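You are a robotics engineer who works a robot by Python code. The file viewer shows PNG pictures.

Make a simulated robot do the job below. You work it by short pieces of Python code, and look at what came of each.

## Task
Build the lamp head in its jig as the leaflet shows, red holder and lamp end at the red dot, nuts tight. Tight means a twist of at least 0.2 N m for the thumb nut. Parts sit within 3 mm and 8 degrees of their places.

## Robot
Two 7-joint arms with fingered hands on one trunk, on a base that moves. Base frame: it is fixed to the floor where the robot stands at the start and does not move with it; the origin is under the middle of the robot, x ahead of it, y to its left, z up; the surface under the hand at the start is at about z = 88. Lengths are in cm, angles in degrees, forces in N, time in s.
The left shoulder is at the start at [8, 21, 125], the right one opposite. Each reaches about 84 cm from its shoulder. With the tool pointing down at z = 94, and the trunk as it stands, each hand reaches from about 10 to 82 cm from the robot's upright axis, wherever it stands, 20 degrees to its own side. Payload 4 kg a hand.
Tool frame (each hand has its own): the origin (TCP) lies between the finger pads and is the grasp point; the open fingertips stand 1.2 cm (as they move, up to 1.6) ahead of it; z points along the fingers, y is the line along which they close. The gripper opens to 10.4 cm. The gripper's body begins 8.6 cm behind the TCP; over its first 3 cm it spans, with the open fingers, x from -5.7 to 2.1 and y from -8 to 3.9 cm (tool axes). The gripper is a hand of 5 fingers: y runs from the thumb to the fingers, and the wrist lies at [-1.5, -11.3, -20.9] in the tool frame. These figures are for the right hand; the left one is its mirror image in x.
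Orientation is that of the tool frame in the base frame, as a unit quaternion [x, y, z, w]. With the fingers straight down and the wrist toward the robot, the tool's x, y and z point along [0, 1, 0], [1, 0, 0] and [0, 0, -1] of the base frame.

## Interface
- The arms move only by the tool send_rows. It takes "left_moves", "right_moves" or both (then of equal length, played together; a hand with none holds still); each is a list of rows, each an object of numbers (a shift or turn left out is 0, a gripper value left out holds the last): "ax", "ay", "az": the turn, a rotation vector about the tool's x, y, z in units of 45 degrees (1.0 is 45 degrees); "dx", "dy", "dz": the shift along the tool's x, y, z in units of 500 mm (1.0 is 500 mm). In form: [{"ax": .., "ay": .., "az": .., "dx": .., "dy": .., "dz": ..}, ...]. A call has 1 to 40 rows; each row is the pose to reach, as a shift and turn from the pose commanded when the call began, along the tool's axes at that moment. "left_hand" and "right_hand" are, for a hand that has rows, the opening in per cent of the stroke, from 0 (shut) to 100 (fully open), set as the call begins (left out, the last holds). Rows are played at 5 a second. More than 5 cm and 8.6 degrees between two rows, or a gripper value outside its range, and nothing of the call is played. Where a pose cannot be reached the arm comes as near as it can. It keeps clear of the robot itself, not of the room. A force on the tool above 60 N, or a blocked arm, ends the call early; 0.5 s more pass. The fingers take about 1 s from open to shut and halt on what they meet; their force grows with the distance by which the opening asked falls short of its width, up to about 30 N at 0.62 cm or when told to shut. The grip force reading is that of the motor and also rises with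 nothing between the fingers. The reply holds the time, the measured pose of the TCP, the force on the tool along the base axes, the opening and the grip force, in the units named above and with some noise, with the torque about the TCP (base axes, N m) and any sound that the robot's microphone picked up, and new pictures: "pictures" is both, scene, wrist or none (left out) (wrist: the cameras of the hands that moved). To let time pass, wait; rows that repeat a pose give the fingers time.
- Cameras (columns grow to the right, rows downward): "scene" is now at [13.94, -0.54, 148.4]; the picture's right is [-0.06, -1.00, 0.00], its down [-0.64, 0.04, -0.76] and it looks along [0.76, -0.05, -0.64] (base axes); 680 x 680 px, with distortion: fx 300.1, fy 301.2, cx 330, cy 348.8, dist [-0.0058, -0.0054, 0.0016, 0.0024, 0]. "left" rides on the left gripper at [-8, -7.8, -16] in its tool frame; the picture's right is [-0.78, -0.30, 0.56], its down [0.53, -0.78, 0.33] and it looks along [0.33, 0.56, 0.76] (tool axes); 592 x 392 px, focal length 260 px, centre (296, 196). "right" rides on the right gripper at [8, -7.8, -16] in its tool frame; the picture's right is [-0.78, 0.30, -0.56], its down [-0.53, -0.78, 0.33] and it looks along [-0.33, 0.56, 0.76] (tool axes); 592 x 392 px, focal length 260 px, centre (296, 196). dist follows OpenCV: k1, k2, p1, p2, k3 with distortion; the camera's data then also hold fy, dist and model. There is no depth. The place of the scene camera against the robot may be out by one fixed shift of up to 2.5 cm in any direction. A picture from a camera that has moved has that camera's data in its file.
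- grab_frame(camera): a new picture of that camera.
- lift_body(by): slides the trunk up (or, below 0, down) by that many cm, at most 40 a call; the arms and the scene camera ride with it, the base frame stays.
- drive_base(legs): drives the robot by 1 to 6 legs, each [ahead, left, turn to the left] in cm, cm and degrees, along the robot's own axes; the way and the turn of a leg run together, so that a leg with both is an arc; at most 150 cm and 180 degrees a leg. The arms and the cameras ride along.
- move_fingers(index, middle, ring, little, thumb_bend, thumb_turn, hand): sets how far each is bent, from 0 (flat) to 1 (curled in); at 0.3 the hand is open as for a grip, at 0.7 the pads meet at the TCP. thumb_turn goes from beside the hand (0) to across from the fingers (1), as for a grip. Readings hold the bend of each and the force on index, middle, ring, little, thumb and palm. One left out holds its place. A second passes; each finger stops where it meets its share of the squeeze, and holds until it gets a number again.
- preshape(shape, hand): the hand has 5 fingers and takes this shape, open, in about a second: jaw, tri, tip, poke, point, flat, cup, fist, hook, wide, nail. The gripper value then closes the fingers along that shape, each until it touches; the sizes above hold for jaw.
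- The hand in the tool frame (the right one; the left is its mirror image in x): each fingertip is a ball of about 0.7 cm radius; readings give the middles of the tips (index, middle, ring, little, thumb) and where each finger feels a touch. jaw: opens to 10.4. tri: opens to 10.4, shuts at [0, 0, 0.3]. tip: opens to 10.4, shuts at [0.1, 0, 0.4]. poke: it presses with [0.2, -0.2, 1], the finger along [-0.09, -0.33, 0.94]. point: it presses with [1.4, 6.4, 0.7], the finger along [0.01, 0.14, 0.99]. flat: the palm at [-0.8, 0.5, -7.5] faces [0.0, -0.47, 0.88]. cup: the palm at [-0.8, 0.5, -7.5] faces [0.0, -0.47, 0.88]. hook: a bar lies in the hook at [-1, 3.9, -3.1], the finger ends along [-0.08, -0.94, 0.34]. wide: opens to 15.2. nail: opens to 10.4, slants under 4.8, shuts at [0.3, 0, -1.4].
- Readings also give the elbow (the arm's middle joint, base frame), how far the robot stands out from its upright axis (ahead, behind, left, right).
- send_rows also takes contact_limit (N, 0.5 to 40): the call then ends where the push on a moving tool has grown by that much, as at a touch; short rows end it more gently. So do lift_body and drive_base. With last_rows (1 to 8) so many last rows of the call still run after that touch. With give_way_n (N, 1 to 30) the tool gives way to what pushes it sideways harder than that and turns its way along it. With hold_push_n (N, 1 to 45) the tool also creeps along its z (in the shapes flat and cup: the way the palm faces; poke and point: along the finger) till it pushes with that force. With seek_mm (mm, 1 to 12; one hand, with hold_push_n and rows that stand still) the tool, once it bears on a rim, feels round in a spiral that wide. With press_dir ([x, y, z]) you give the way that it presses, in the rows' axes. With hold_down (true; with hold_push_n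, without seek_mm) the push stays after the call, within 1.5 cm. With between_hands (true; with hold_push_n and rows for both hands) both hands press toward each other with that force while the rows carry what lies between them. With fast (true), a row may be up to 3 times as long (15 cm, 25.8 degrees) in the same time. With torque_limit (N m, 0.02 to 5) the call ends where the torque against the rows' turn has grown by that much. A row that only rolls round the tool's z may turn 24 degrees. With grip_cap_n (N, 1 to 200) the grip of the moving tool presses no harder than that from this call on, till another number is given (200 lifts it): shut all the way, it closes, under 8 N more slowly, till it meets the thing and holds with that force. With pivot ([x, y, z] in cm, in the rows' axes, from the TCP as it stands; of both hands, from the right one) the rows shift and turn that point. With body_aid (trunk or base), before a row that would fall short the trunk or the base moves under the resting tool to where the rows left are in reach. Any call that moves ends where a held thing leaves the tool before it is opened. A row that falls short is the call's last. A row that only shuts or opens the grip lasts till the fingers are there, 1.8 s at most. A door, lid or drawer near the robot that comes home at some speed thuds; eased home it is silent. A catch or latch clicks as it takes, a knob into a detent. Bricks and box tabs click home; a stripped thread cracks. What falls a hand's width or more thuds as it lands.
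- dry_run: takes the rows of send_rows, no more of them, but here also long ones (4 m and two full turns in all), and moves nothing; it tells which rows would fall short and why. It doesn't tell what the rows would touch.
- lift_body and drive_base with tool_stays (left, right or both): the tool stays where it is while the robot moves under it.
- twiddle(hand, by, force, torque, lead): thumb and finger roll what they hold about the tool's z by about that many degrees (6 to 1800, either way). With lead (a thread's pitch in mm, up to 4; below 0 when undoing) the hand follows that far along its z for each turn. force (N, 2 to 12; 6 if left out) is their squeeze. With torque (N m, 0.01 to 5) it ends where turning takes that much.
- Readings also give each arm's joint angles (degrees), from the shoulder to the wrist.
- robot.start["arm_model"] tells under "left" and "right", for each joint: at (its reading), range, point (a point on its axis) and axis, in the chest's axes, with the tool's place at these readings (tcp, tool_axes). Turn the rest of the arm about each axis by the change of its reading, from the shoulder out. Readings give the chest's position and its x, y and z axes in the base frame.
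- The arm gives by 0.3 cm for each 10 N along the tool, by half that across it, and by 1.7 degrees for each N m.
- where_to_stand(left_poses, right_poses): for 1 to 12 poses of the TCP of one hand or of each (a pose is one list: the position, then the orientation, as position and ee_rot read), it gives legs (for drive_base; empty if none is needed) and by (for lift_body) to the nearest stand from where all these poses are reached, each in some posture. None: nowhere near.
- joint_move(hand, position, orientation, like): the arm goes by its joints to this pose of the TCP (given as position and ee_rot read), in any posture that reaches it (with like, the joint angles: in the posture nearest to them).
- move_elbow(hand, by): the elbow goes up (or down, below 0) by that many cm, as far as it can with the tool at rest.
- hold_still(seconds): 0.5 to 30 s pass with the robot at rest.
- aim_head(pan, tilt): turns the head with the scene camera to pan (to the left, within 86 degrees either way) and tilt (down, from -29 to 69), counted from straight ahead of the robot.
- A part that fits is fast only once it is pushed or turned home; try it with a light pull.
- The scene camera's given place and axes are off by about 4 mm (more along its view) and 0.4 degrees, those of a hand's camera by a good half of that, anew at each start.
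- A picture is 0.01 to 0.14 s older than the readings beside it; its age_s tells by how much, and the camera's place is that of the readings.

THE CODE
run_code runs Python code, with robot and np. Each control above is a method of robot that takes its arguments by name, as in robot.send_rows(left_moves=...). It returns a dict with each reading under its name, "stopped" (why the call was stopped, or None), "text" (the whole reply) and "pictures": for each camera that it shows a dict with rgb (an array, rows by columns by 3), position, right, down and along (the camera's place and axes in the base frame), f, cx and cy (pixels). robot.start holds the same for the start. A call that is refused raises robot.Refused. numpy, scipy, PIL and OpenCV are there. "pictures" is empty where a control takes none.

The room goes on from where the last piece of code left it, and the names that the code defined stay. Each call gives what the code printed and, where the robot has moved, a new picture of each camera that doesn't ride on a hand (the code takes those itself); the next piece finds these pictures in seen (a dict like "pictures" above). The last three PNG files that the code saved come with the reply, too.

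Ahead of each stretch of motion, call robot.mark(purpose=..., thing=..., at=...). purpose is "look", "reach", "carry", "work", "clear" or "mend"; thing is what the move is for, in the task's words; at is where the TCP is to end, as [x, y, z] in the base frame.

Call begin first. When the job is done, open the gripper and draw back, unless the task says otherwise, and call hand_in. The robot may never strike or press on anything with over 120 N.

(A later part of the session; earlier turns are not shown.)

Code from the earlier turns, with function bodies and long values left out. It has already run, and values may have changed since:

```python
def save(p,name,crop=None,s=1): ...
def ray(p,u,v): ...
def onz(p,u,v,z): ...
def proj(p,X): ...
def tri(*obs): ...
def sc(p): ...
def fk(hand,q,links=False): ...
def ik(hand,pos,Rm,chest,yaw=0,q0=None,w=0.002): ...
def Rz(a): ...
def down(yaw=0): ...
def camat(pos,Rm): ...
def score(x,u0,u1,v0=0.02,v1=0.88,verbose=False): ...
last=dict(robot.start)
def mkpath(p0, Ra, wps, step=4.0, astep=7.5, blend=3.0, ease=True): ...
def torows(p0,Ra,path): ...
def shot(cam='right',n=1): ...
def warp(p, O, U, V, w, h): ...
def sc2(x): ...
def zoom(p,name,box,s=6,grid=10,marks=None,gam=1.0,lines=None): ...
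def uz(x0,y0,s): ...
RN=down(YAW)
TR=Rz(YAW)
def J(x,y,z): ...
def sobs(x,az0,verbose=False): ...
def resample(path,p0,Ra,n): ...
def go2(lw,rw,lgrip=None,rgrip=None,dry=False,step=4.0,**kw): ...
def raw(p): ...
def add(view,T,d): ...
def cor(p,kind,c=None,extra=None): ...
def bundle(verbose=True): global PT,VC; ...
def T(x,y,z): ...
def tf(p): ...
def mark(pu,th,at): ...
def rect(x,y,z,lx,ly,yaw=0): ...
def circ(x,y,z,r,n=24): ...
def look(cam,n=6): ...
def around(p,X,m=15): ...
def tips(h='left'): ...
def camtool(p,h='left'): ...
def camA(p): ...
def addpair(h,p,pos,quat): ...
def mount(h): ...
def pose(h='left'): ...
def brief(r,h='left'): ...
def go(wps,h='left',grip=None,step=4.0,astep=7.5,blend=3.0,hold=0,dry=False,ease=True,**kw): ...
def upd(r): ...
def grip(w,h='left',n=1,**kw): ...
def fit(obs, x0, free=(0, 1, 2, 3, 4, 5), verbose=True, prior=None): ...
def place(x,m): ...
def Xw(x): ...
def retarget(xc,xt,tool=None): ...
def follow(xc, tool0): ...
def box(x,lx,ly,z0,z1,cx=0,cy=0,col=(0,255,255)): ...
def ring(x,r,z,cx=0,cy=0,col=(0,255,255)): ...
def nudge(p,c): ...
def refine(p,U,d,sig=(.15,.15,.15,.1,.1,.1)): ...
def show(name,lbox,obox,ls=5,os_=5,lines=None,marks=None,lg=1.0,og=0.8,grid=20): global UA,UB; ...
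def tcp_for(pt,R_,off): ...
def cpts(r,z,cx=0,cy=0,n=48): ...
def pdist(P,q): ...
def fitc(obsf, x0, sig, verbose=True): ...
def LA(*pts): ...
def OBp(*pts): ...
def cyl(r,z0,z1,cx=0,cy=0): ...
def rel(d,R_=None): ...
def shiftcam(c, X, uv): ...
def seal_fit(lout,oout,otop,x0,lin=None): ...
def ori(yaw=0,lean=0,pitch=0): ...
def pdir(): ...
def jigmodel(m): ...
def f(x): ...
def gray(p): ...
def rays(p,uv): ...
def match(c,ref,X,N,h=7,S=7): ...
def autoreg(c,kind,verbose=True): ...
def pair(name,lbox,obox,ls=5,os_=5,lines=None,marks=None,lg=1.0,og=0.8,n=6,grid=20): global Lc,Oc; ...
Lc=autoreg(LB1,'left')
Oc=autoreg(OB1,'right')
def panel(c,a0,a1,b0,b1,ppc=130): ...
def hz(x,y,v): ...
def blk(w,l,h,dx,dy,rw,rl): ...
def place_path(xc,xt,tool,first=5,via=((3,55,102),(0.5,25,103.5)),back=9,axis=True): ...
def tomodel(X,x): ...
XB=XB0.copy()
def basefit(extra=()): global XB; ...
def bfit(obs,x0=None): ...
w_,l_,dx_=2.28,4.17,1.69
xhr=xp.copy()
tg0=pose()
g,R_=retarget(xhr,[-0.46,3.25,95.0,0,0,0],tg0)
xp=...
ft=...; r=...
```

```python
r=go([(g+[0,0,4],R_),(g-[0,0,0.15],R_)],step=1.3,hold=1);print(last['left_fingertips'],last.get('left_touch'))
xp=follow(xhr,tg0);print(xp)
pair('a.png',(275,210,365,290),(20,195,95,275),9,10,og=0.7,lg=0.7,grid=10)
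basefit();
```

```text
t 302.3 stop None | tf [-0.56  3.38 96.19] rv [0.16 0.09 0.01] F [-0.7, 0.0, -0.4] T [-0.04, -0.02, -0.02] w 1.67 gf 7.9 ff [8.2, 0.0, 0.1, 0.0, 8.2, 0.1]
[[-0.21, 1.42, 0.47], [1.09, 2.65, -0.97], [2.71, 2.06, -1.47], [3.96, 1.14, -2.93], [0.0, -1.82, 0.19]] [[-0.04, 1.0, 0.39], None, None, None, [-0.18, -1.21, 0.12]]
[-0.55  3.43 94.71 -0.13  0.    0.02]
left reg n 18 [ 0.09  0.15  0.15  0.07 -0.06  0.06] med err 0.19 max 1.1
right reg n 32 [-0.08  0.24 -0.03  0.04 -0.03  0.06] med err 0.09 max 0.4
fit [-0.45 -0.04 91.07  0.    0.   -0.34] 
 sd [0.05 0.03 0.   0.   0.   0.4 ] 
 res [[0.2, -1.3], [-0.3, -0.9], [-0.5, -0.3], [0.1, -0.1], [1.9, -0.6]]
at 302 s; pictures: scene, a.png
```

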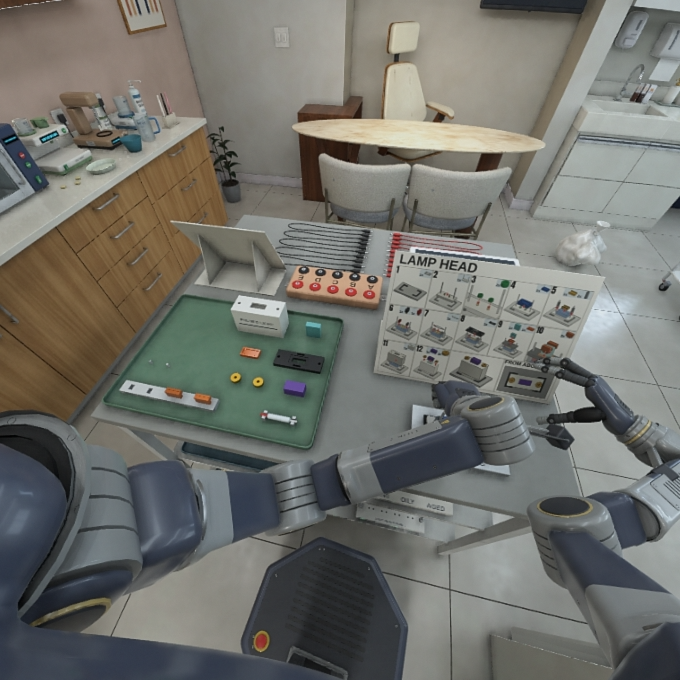

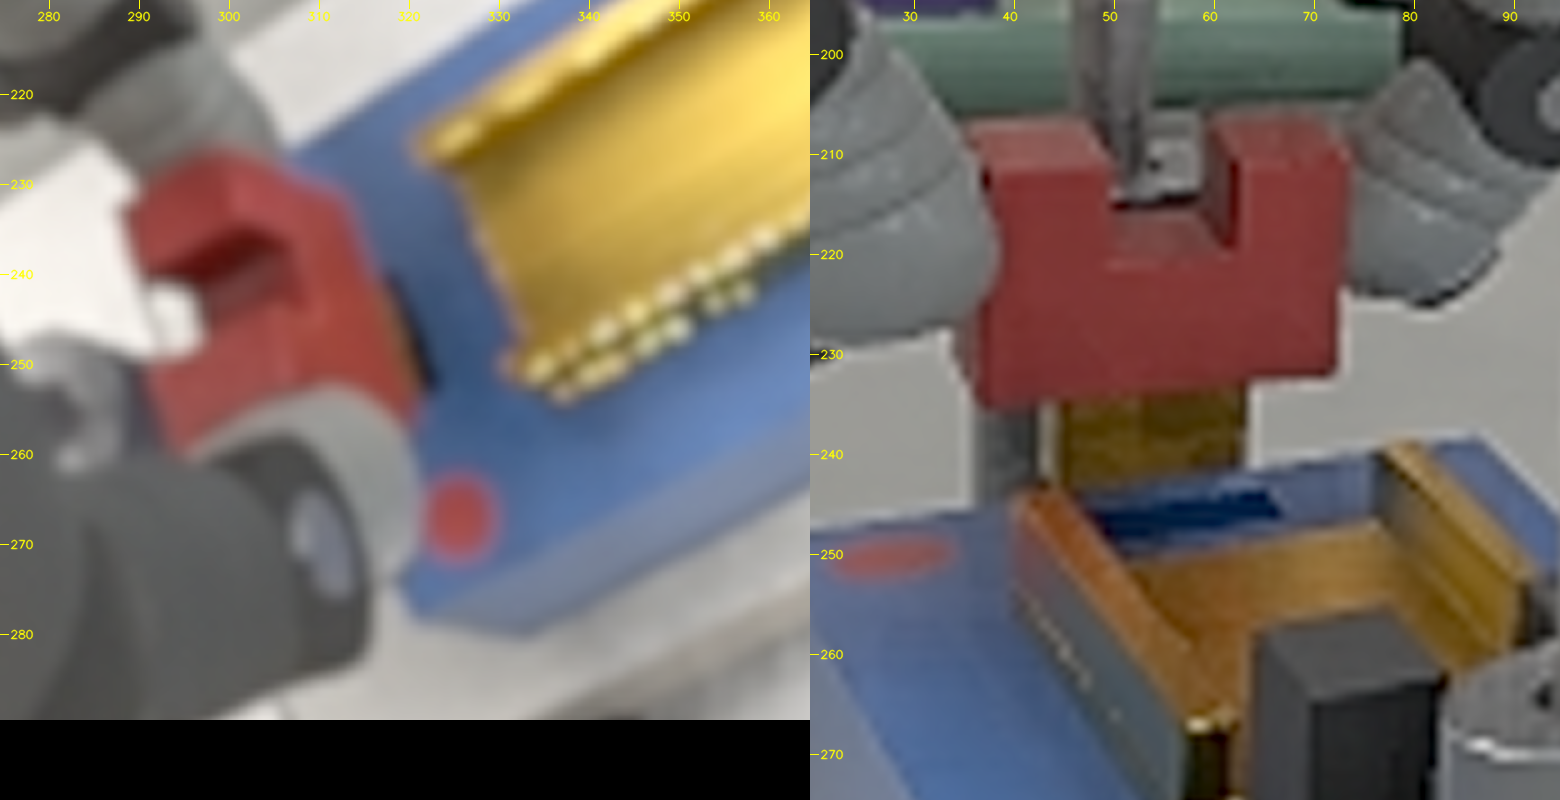

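```python
xh2=fitc(lambda w,l,h,g_,tw,tl,th:[(Lc,[[w,l,h],[w,-l,h],[w,-l,0],[-w,l,h],[-g_,l,h]],LA((120,208),(225,146),(352,202),(180,468),(143,370)),'p'),(Lc,[[w,-l,0],[-w,-l,0]],LA((380,280),(420,400)),'c'),
(Oc,[[-w,l,h],[-g_,l,h],[-g_,-l,h],[g_,l,h],[g_,-l,h],[w,-l,h],[w,l,h],[-w,-l,0],[w,-l,0],[tw,-tl,-th]],OBp((964,122),(1085,116),(1113,168),(1208,116),(1241,160),(1353,156),(1318,111),(980,411),(1338,374),(1246,467)),'p'),(Oc,[[-tw,-tl,-th],[tw,-tl,-th]],OBp((1120,484)),'c')],np.r_[xp,1.06,.56,1.88,.4,.53,.22,.95],[1,1,1,10,10,10,.02,.02,.03,.02,.05,.03,.1])
BKP=bfit([(Lc,[[-dx_,3.4,0],[-w_,l_,0],[-w_,l_,-2.2],[-.62,3.1,0]],LA((461,519),(418,614),(530,636),(441,391))),(Oc,[[-dx_,3.4,0],[.62,3.1,0],[.62,3.7,0],[w_,l_,0]],OBp((890,557),(1287,516),(1262,488),(1482,437)))])
sl=tf(place(BKP,[0,3.4,0]));tb=tf(place(xh2[:6],[0,0,-xh2[-1]]));print('slot',sl,'tab',tb)
```

```text
fit [-0.69  3.15 94.75 -0.47  0.64 -3.49  1.07  0.6   1.94  0.38  0.59  0.22  0.91] 
 sd [0.02 0.03 0.03 0.94 0.54 0.78 0.01 0.02 0.03 0.01 0.03 0.03 0.04] 
 res [[-1.0, -0.2, 0.1, -0.7, -0.2, -0.8, -0.5, -2.1, 1.2, -0.2], [-0.2, -0.2], [-0.1, 0.3, -0.4, 0.5, -0.1, -0.3, -0.1, 0.2, 0.0, -0.0, -0.2, -0.0, -0.4, 0.3, 0.1, -0.2, -0.1, 0.2, -0.1, 0.2], [0.1]]
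fit [-0.44 -0.15 93.32  0.    0.    0.04] 
 sd [0.04 0.03 0.02 0.   0.   0.57] 
 res [[0.1, -0.1, -0.4, 0.8, -0.2, 0.6, 0.4, -0.0], [0.7, 0.2, 0.0, -0.0, 0.3, 0.2, -0.3, 0.1]]
slot [-0.44  3.25 93.32] tab [-0.7   3.15 93.84]
at 302 s; pictures: none, as the robot has not moved
```

```python
t0=pose();x0=xh2[:6].copy()
r=go([retarget(x0,[sl[0],sl[1]+0.02,94.5,0,0,-0.5])],astep=2,hold=1)
xp=follow(x0,t0);print(xp)
d=np.r_[sl[:2]+[0,0.02]-xp[:2],0]*0.6
r=go([rel(d+[0,0,-0.1]),rel(d+[0,0,93.15-xp[2]])],step=0.18,blend=0.05,ease=False,contact_limit=3.5);print(last.get('left_touch'))
xp=follow(x0,t0);print(xp)
pair('a.png',(275,210,365,290),(20,200,95,280),9,10,og=0.7,lg=0.7,grid=10,lines=box([sl[0],sl[1],93.29,0,0,0],2.12,1.12,0,1.88))
```

```text
t 303.3 stop None | tf [-0.39  3.48 95.93] rv [ 0.98 -0.42  2.83] F [-0.4, 0.6, -0.5] T [0.01, 0.0, 0.0] w 1.67 gf 8.2 ff [8.2, 0.1, 0.1, 0.1, 8.1, 0.0]
[-0.51  3.27 94.48  0.35  0.14 -0.66]
t 304.8 stop stopped in row 5 (left hand): the force on the tool changed by as much as was asked; the commanded pose now lies on the row's line, as far along as the tool got | tf [-0.35  3.43 95.72] rv [ 1.11 -0.42  2.86] F [1.1, 0.3, 0.4] T [0.01, 0.01, 0.02] w 1.66 gf 8.6 ff [8.6, 0.1, 0.1, 0.0, 8.4, 0.1]
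   > stopped in row 5 (left hand): the force on the tool changed by as much as was asked; the commanded pose now lies on the row's line, as far along as the tool got
[[-0.01, 0.99, 0.42], None, None, None, [-0.04, -1.16, 0.19]]
[-0.46  3.22 94.27  0.48  0.14 -0.63]
left reg n 18 [ 0.14  0.11  0.12  0.05 -0.01  0.09] med err 0.17 max 1.1
right reg n 32 [-0.09  0.24 -0.03  0.04 -0.02  0.06] med err 0.1 max 0.3
at 305 s; pictures: scene, a.png
```

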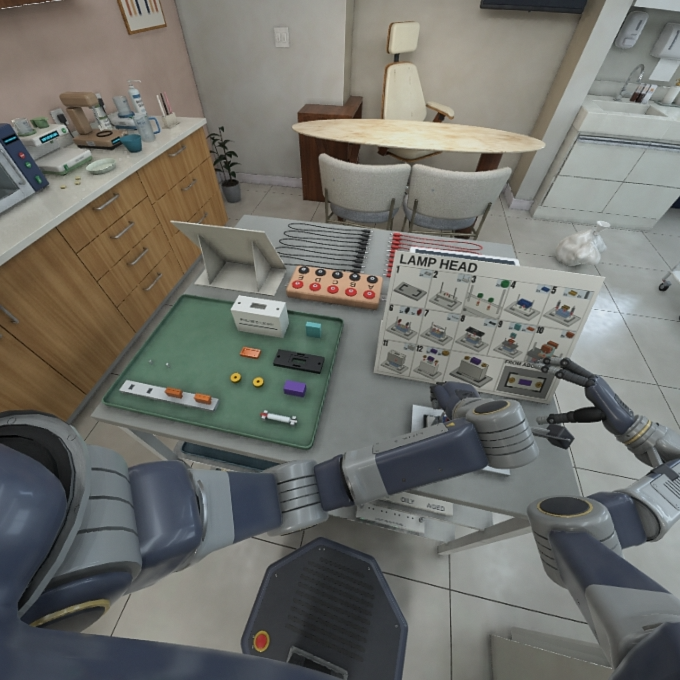

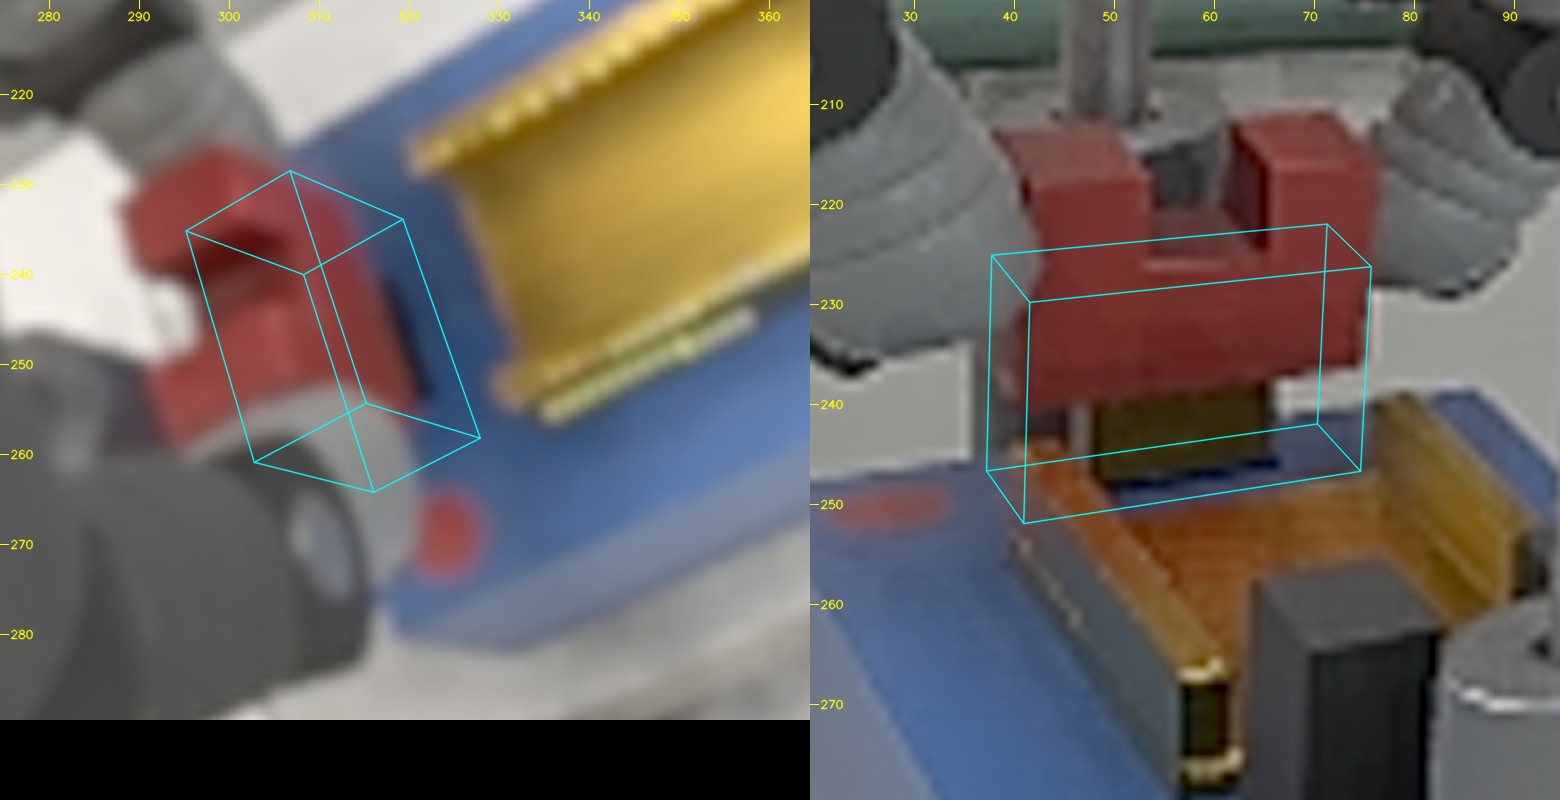

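```python
xh3=fitc(lambda w,l,h,g_,tw,tl,th:[(Lc,[[w,l,h],[w,-l,h],[w,-l,0]],LA((118,205),(220,141),(346,205)),'p'),(Lc,[[w,-l,0],[-w,-l,0]],LA((380,290),(414,390)),'c'),(Lc,[[w,l,h],[-w,l,h]],LA((133,255),(152,400)),'c'),
(Oc,[[-w,l,h],[-g_,l,h],[-g_,-l,h],[g_,l,h],[g_,-l,h],[w,-l,h],[w,l,h],[-w,-l,0],[w,-l,0],[tw,-tl,-th]],OBp((990,133),(1108,122),(1147,173),(1226,119),(1272,163),(1381,155),(1333,110),(1025,411),(1366,362),(1276,456)),'p'),(Oc,[[-tw,-tl,-th],[tw,-tl,-th]],OBp((1120,482)),'c')],np.r_[xp,xh2[6:]],[1,1,1,10,10,10,.01,.01,.02,.01,.03,.03,.05])
BKP=bfit([(Lc,[[-dx_,3.4,0],[-w_,l_,0],[-w_,l_,-2.2],[-.62,3.1,0]],LA((447,538),(402,637),(516,657),(430,400))),(Oc,[[-dx_,3.4,0],[.62,3.1,0],[w_,l_,0]],OBp((884,510),(1281,466),(1478,390)))])
sl=tf(place(BKP,[0,3.4,0]));tb=tf(place(xh3[:6],[0,0,-xh3[-1]]));print('slot',sl,'tab',tb)
show('a.png',(295,220,345,275),(35,228,80,258),14,18,og=0.5,lg=0.6,grid=5,lines=box(xh3[:6],2*xh3[10],2*xh3[11],-xh3[12],-xh3[12],col=(255,255,0))+box(BKP,1.24,.6,0,0,0,3.4,col=(255,0,255)))
```

```text
fit [-0.45  3.29 94.25  0.67 -0.07 -0.31  1.07  0.59  1.93  0.38  0.59  0.22  0.9 ] 
 sd [0.02 0.03 0.02 0.92 0.49 0.76 0.01 0.01 0.02 0.01 0.02 0.03 0.03] 
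 res [[-0.9, 0.0, 0.4, -0.2, 0.1, -1.2], [-0.1, -0.2], [-1.0, 1.2], [0.1, -0.0, -0.2, 0.3, 0.1, -0.1, 0.2, -0.2, 0.0, -0.1, -0.3, -0.1, -0.1, 0.1, -0.2, 0.1, 0.0, 0.5, -0.0, 0.2], [0.1]]
fit [-0.46 -0.15 93.32  0.    0.   -0.09] 
 sd [0.04 0.03 0.02 0.   0.   0.54] 
 res [[0.1, -0.2, -0.8, 0.3, 0.1, 0.2, 0.7, 0.4], [0.8, -0.1, 0.2, 0.1, -0.2, -0.1]]
slot [-0.45  3.25 93.32] tab [-0.44  3.3  93.36]
at 305 s; pictures: a.png
```

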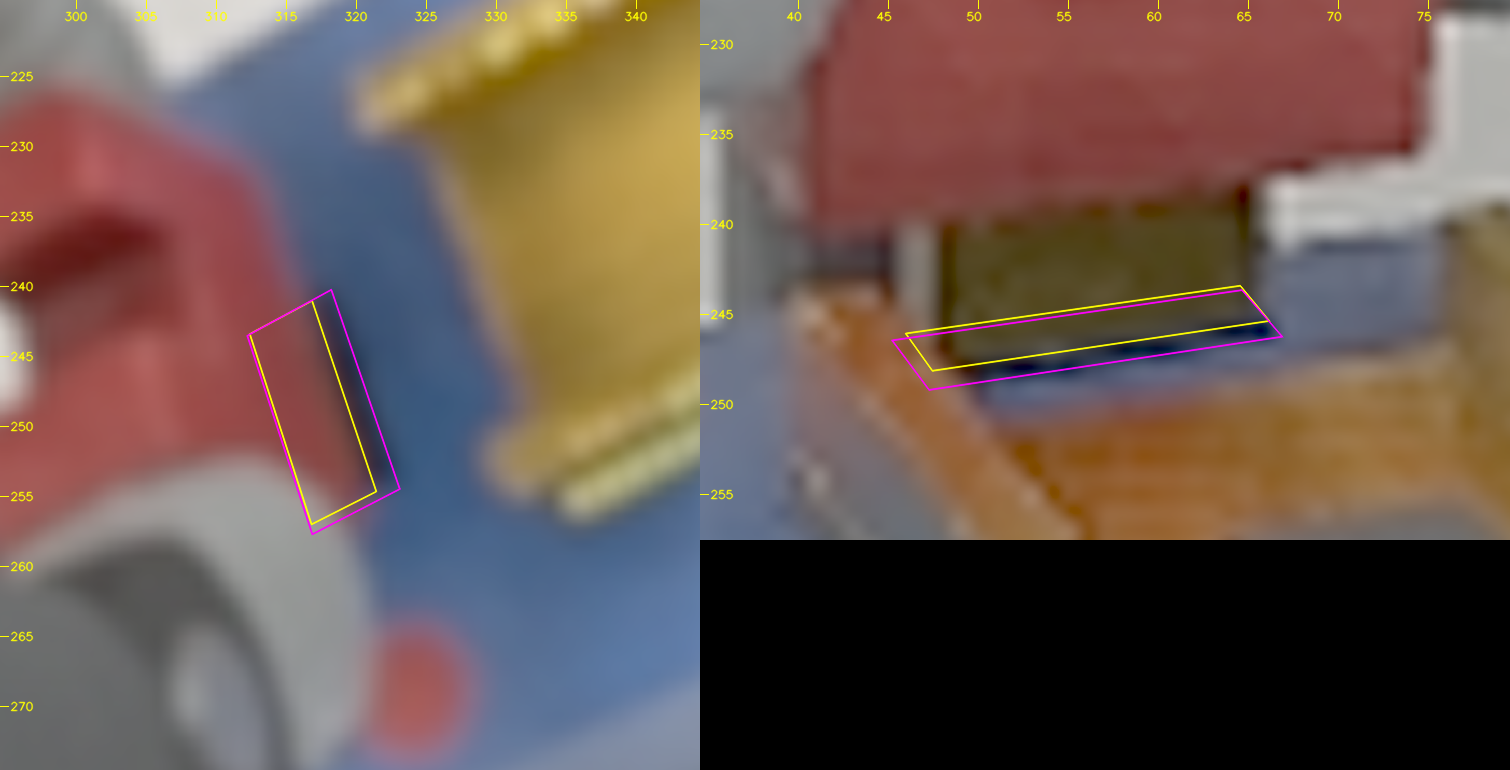

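```python
t0=pose();x0=xh3[:6].copy()
r=go([rel([-0.04,-0.11,0.03]),rel([-0.04,-0.11,-1.1])],step=0.12,blend=0.02,ease=False,contact_limit=3.5);print(last.get('left_touch'))
xp=follow(x0,t0);print(xp)
pair('a.png',(275,210,365,290),(20,200,95,280),9,10,og=0.7,lg=0.7,grid=10,lines=box([sl[0],sl[1],93.29,0,0,0],2.12,1.12,0,1.9))
```

```text
t 306.3 stop stopped in row 5 (left hand): the force on the tool changed by as much as was asked; the commanded pose now lies on the row's line, as far along as the tool got | tf [-0.27  3.32 95.61] rv [ 0.96 -0.39  2.89] F [0.3, -0.2, 1.2] T [-0.01, -0.01, 0.0] w 1.67 gf 8.6 ff [8.4, 0.0, 0.0, 0.0, 8.3, 0.0]
   > stopped in row 5 (left hand): the force on the tool changed by as much as was asked; the commanded pose now lies on the row's line, as far along as the tool got
[[0.02, 1.01, 0.36], None, None, None, [-0.1, -1.18, 0.23]]
[-0.37  3.17 94.15  0.52 -0.05 -0.28]
left reg n 18 [0.09 0.1  0.23 0.03 0.02 0.09] med err 0.15 max 1.1
right reg n 32 [-0.09  0.25 -0.03  0.04 -0.01  0.07] med err 0.09 max 0.4
at 306 s; pictures: scene, a.png
```

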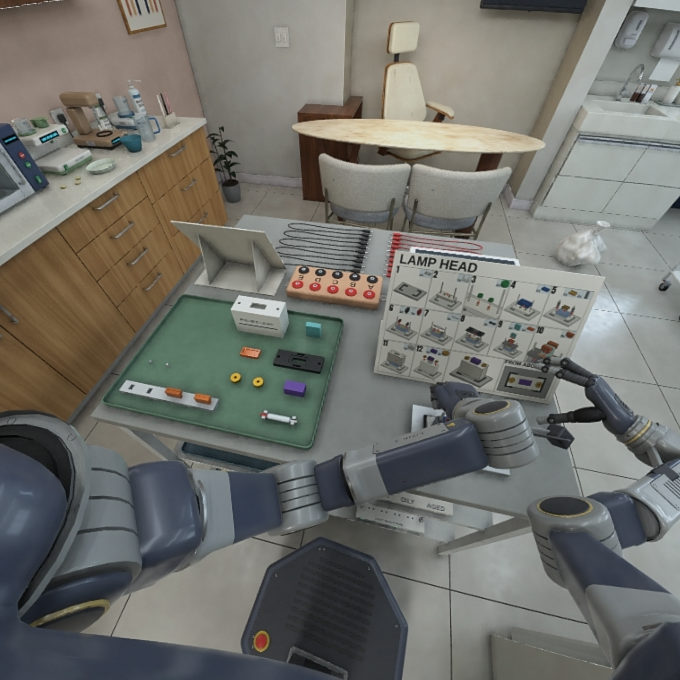

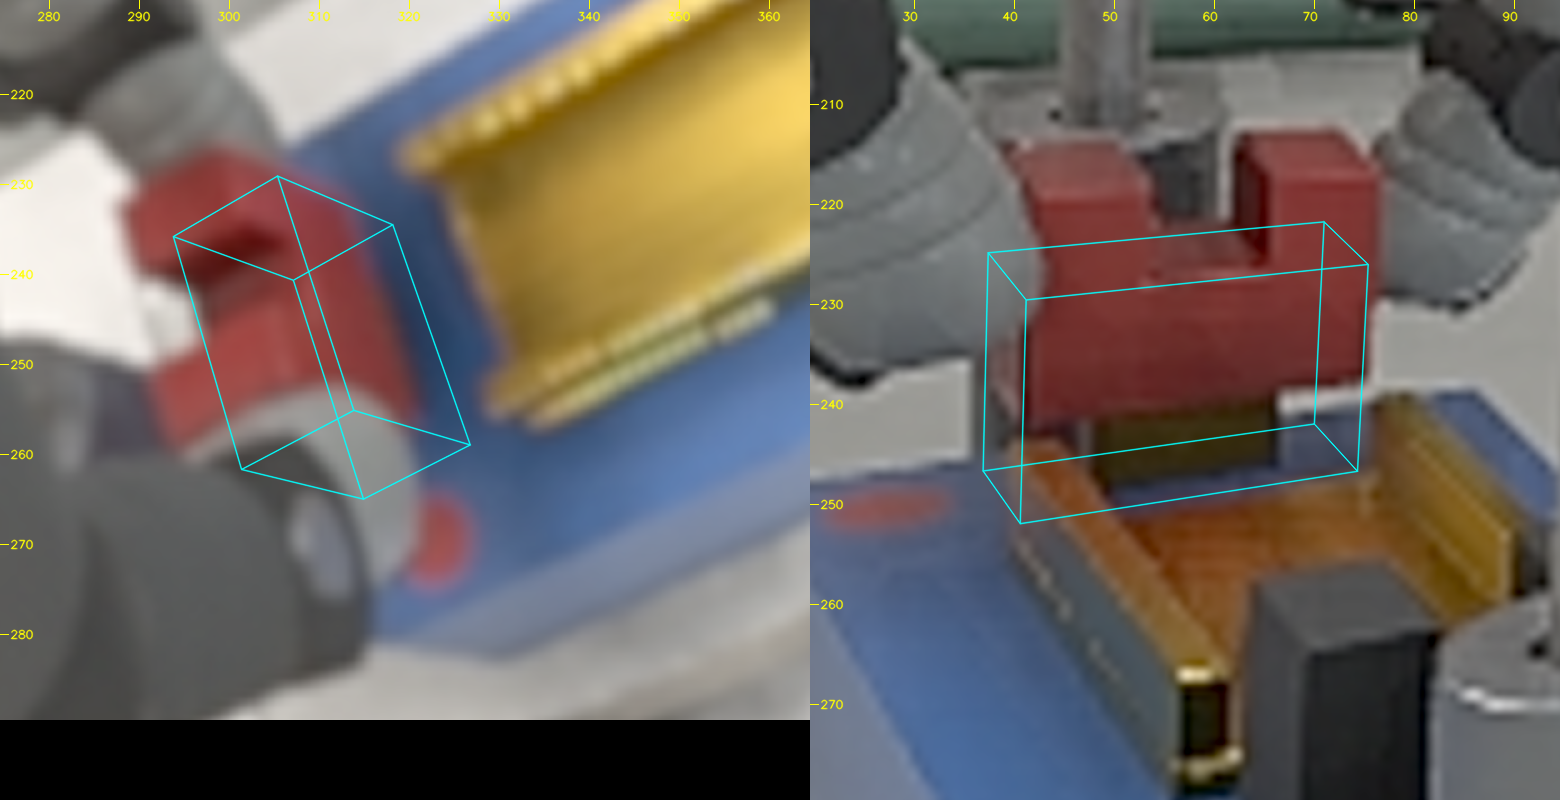

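```python
r=go([rel([-0.13,0.03,0.05]),rel([-0.13,0.03,-1.0])],step=0.12,blend=0.02,ease=False,contact_limit=3.5);print(last.get('left_touch'))
xp=follow(x0,t0);print(xp)
pair('a.png',(275,210,365,290),(20,200,95,280),9,10,og=0.7,lg=0.7,grid=10,lines=box([sl[0],sl[1],93.29,0,0,0],2.12,1.12,0,1.9))
```

```text
t 309.2 stop stopped in row 10 (left hand): the force on the tool changed by as much as was asked; the commanded pose now lies on the row's line, as far along as the tool got | tf [-0.39  3.24 94.94] rv [ 0.99 -0.5   2.85] F [-0.5, 0.3, 0.3] T [-0.01, -0.03, -0.01] w 1.66 gf 8.5 ff [9.0, 0.1, 0.1, 0.1, 8.4, 0.0]
   > stopped in row 10 (left hand): the force on the tool changed by as much as was asked; the commanded pose now lies on the row's line, as far along as the tool got
[[-0.01, 1.02, 0.4], None, None, None, [-0.03, -1.17, 0.13]]
[-0.49  3.09 93.48  0.56 -0.15 -0.32]
left reg n 17 [0.02 0.09 0.2  0.07 0.13 0.15] med err 0.16 max 1.1
right reg n 32 [-0.09  0.24 -0.03  0.04 -0.02  0.06] med err 0.09 max 0.6
at 309 s; pictures: scene, a.png
```

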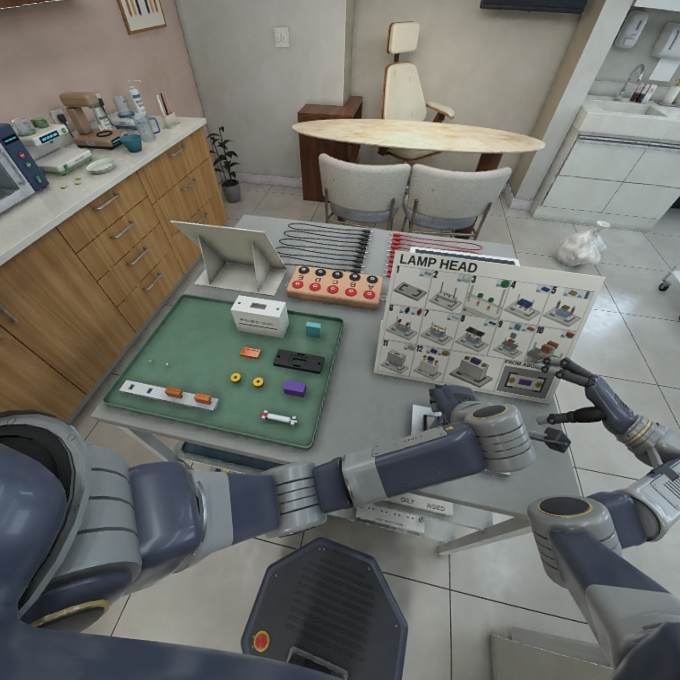

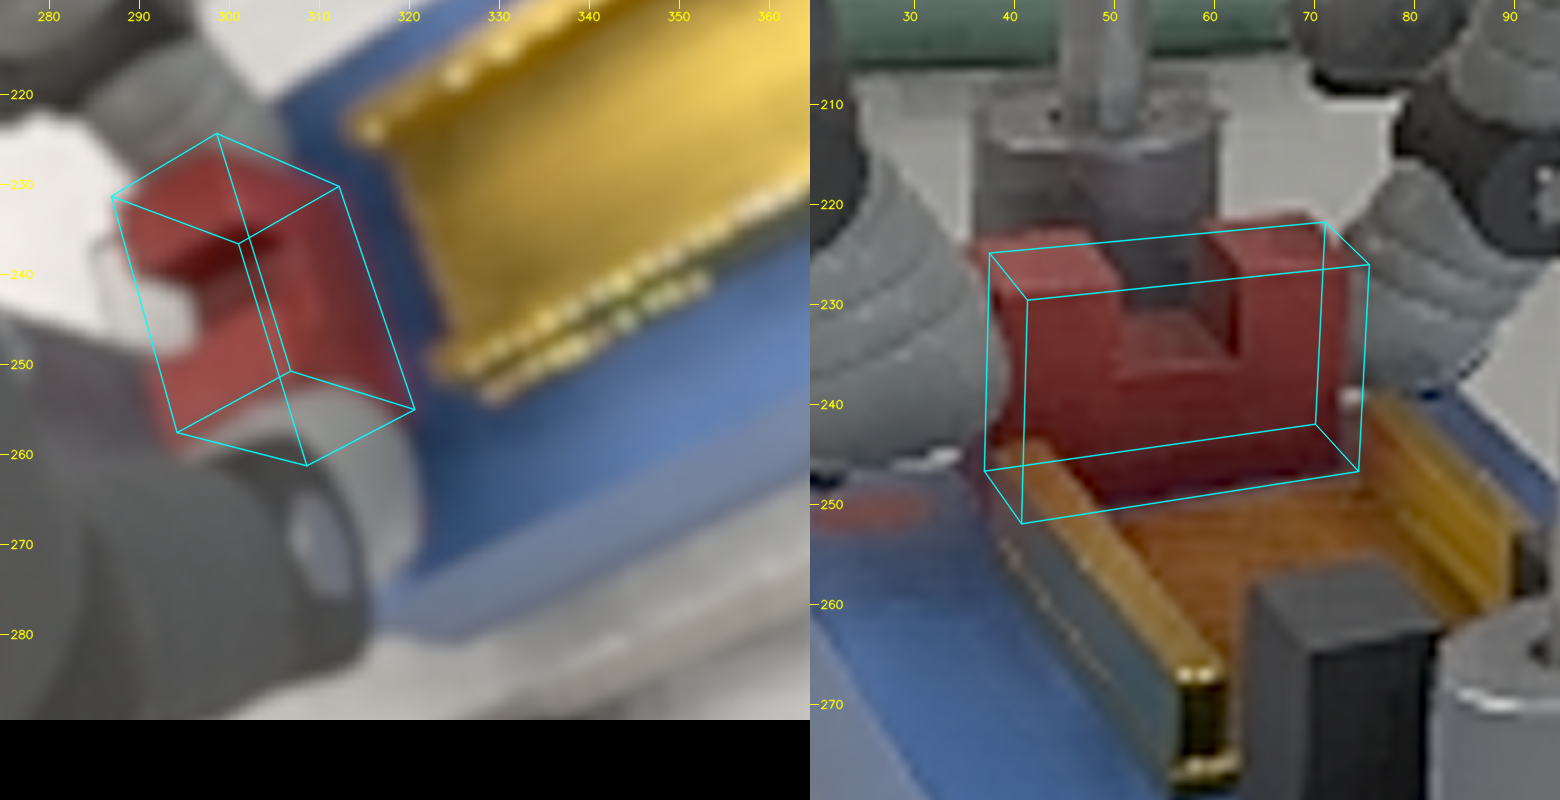

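```python
import inspect
print(last['text'])
print(BKP, XB)
pair('a.png',(200,120,400,300),(0,150,180,330),ls=4,os_=4)
```

```text
t: 309.2
left_position: [51.12, -31.18, 94.78]
left_ee_rot: [0.728, 0.685, 0.01, -0.002]
left_ft_force: [-0.5, 0.3, 0.3]
left_ft_torque: [-0.01, -0.03, -0.01]
left_grip_width: 1.66
left_grip_force: 8.5
left_shape: fingers
left_bend: [0.64, 0.63, 0.68, 0.74, 0.61, 1.0]
left_finger forces: [9.0, 0.1, 0.1, 0.1, 8.4, 0.0]
left_fingertips: [[-0.21, 1.42, 0.47], [1.09, 2.65, -0.97], [2.71, 2.06, -1.47], [3.96, 1.14, -2.93], [0.0, -1.82, 0.19]]
left_touch: [[-0.01, 1.02, 0.4], -, -, -, [-0.03, -1.17, 0.13]]
left_joint angles: [-42.3, 35.0, -18.5, 76.1, -24.3, -94.3, 62.1]
left_elbow: [32.06, -2.61, 104.13]
right_position: [58.07, -49.22, 98.72]
right_ee_rot: [0.431, 0.774, 0.463, -0.013]
right_ft_force: [0.0, -0.1, -0.1]
right_ft_torque: [0.03, 0.02, -0.03]
right_grip_width: 10.38
right_grip_force: 0.0
right_shape: jaw
right_bend: [0.3, 0.3, 0.3, 0.3, 0.3, 0.97]
right_finger forces: [0.0, 0.0, 0.0, 0.0, 0.0, 0.0]
right_fingertips: [[0.56, 5.74, 0.27], [-1.09, 5.89, 0.48], [-2.81, 5.89, 0.0], [-4.29, 5.73, -1.95], [-0.02, -5.87, 0.18]]
right_joint angles: [21.6, 42.6, 43.8, 42.9, 56.0, -106.3, -78.3]
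right_elbow: [30.2, -40.75, 106.81]
left joints allow a turn about the tool's z of: [170.0, -80.0]
trunk travel left (down, up): [-67.2, 16.8]
robot x, y, heading: [10.23, -9.08, -12.1]
stands out: [62.8, 27.0, 29.9, 55.6]
chest position: [10.36, -9.2, 129.73]
chest axes: [[0.978, -0.2087, -0.0025], [0.2088, 0.978, 0.0013], [0.0022, -0.0018, 1.0]]
head pan, tilt: [18.0, 51.9]
stopped in row 10 (left hand): the force on the tool changed by as much as was asked; the commanded pose now lies on the row's line, as far along as the tool got
[-0.46 -0.15 93.32  0.    0.   -0.09] [-0.45 -0.04 91.07  0.    0.   -0.34]
left reg n 17 [0.03 0.09 0.2  0.07 0.13 0.15] med err 0.16 max 1.1
right reg n 32 [-0.09  0.24 -0.03  0.04 -0.02  0.06] med err 0.09 max 0.6
at 309 s; pictures: a.png
```

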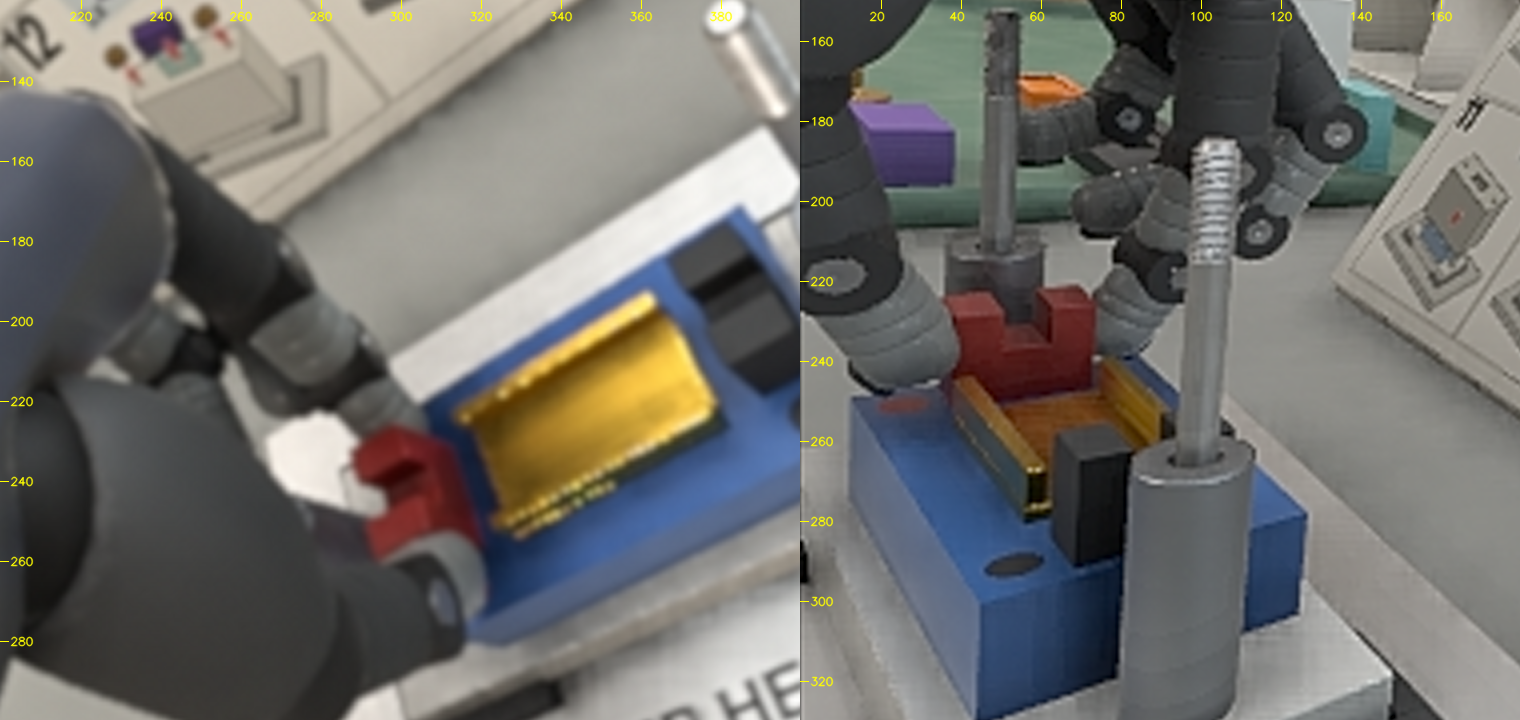

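```python
p,R_=pose();mark('carry','red holder',p-[0,0,0.15])
r=upd(robot.send_rows(left_moves=[dict(dx=0.0)]*4,hold_push_n=6));brief(r)
def hl():
    return box(BKP,2.12,1.12,0,1.9,0,3.4)+box(BKP,2.12,1.12,0,1.9,0,-3.4)
pair('a.png',(260,170,400,290),(10,190,130,310),ls=6,os_=6,lines=hl)
```

```text
t 310.4 stop None | tf [-0.44  3.39 94.78] rv [ 0.84 -0.61  2.84] F [-0.6, -0.6, 5.9] T [0.0, 0.02, -0.01] w 1.66 gf 9.4 ff [9.1, 0.1, 0.0, 0.1, 9.4, 0.0]
left reg n 18 [ 0.04  0.06  0.19  0.12 -0.01  0.09] med err 0.12 max 1.2
right reg n 32 [-0.08  0.24 -0.03  0.03 -0.03  0.06] med err 0.09 max 0.6
at 310 s; pictures: scene, a.png
```

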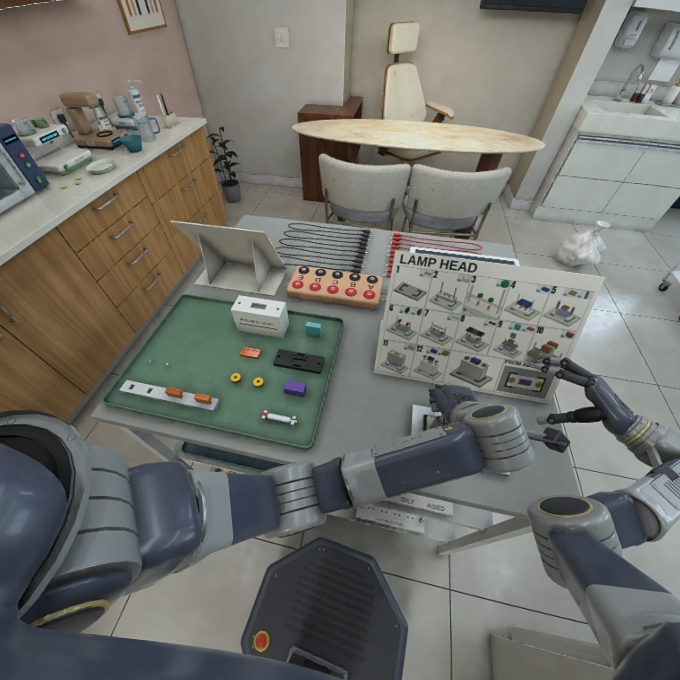

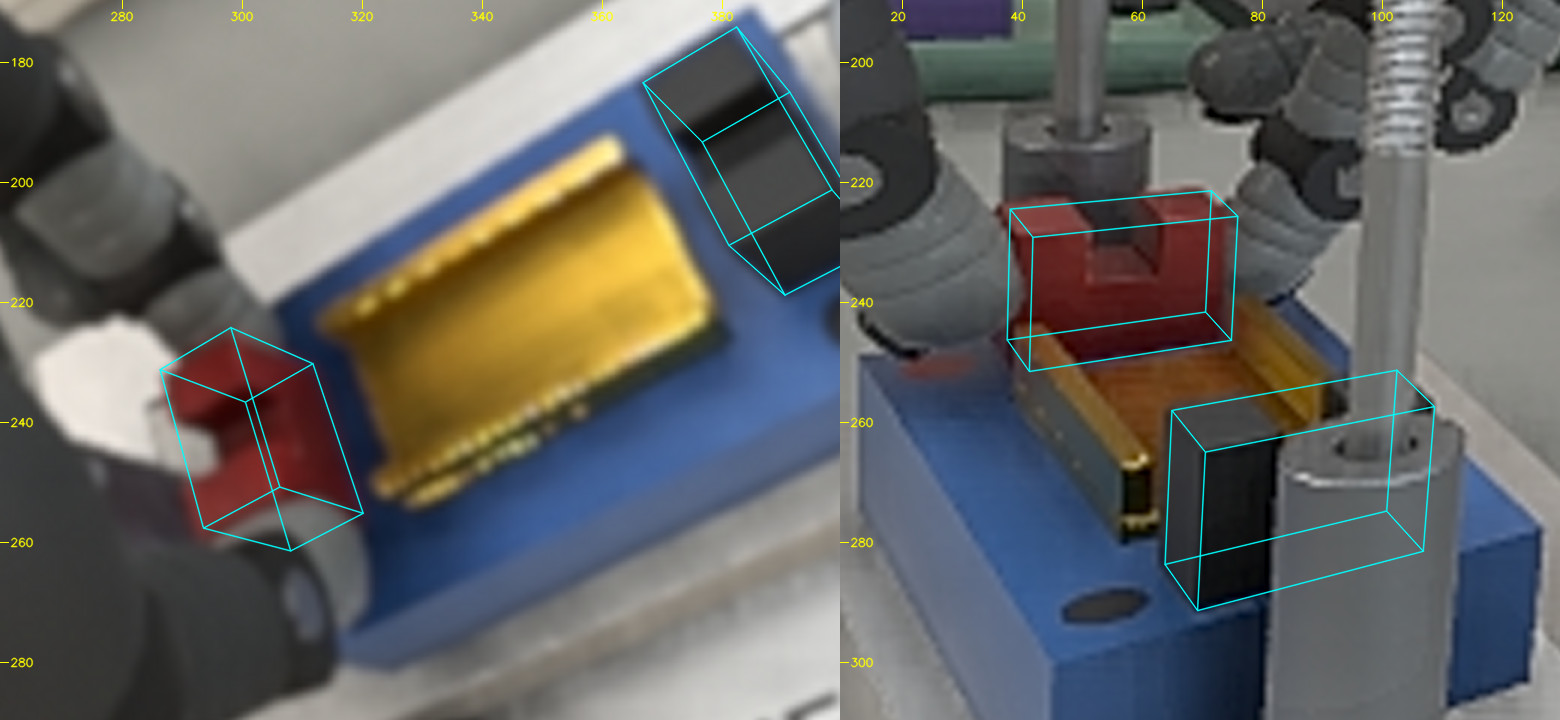

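```python
p,R_=pose();mark('clear','red holder',p+[0,0,9.5])
r=upd(robot.move_fingers(index=0.52,thumb_bend=0.55,hand='left'));brief(r);print(last['left_fingertips'],last.get('left_touch'),last['left_bend'])
pair('a.png',(240,150,400,300),(0,170,150,320),ls=5,os_=5,lines=hl)
```

```text
t 311.6 stop None | tf [-0.44  3.28 94.5 ] rv [ 0.95 -0.43  2.83] F [-0.2, 0.8, 0.3] T [0.03, -0.02, 0.0] w 3.08 gf 0.2 ff [0.4, 0.0, 0.0, 0.1, 0.0, 0.1]
[[-0.03, 1.96, 0.29], [1.13, 4.43, -0.5], [2.72, 3.75, -0.95], [3.98, 2.5, -2.4], [0.24, -2.5, 0.21]] [[-0.23, 2.25, 1.13], None, None, None, None] [0.6, 0.45, 0.5, 0.62, 0.55, 1.0]
left reg n 18 [0.05 0.06 0.2  0.   0.11 0.13] med err 0.14 max 1.3
right reg n 32 [-0.09  0.23 -0.03  0.04 -0.03  0.06] med err 0.09 max 0.6
at 312 s; pictures: scene, a.png
```

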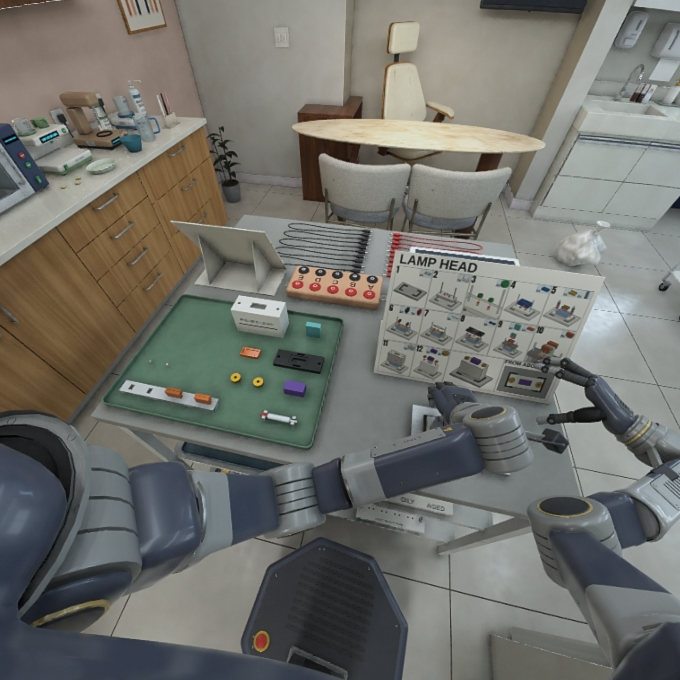

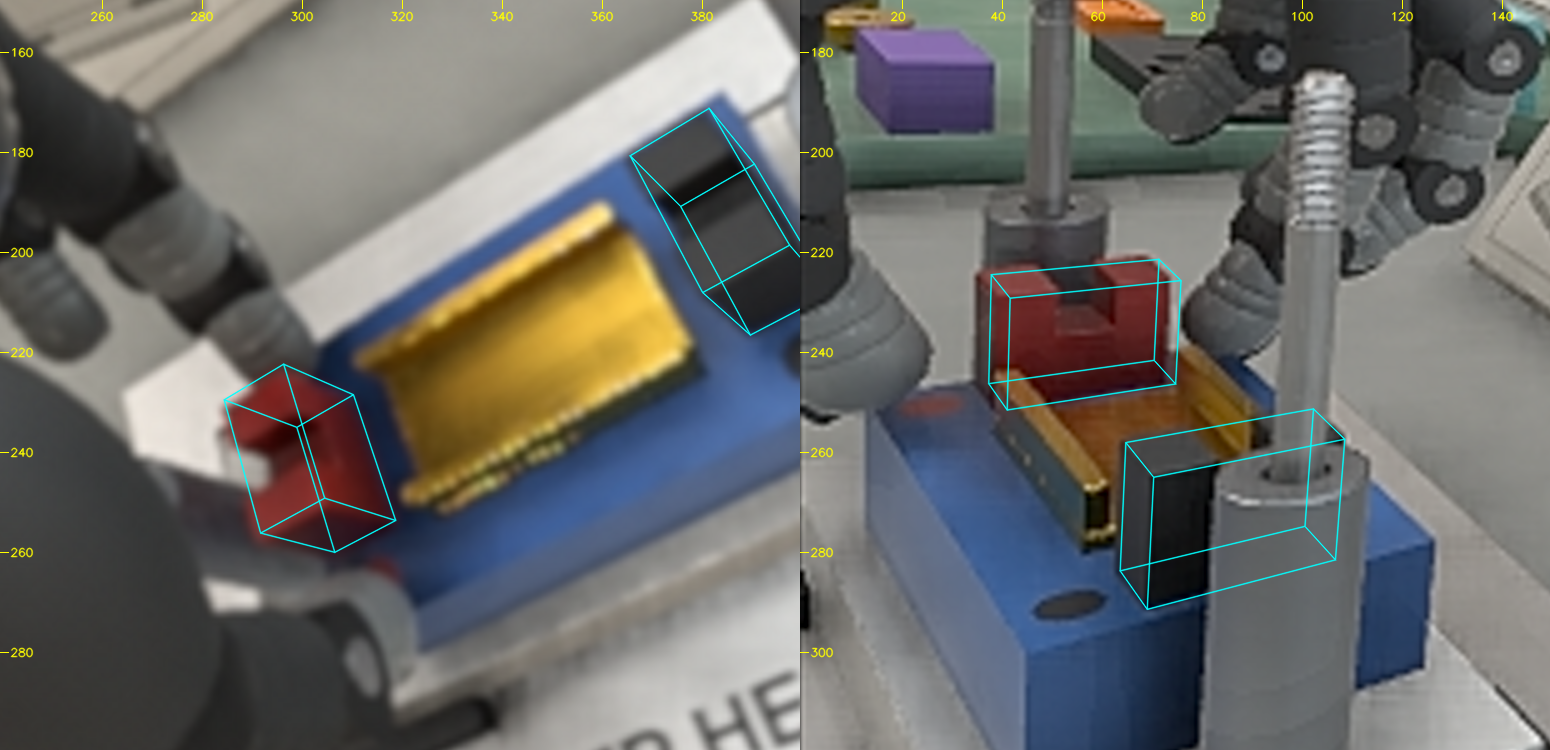

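```python
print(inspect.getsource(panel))
Sc=look('scene',8)
zoom(Sc,'a.png',(150,285,345,440),7,20)
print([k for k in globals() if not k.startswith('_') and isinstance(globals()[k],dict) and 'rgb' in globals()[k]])
```

```text
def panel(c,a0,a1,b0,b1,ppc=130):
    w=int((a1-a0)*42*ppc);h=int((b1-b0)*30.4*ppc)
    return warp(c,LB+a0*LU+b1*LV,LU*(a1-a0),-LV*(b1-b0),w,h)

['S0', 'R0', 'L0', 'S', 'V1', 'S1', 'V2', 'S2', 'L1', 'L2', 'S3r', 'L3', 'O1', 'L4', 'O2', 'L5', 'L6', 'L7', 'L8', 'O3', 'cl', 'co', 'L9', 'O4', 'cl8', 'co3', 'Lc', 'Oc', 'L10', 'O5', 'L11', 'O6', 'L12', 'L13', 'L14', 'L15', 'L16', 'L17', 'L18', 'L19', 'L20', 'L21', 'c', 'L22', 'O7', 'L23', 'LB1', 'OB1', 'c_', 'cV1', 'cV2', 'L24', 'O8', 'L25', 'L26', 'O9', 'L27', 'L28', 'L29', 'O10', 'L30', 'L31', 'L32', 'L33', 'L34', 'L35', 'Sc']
at 312 s; pictures: a.png
```

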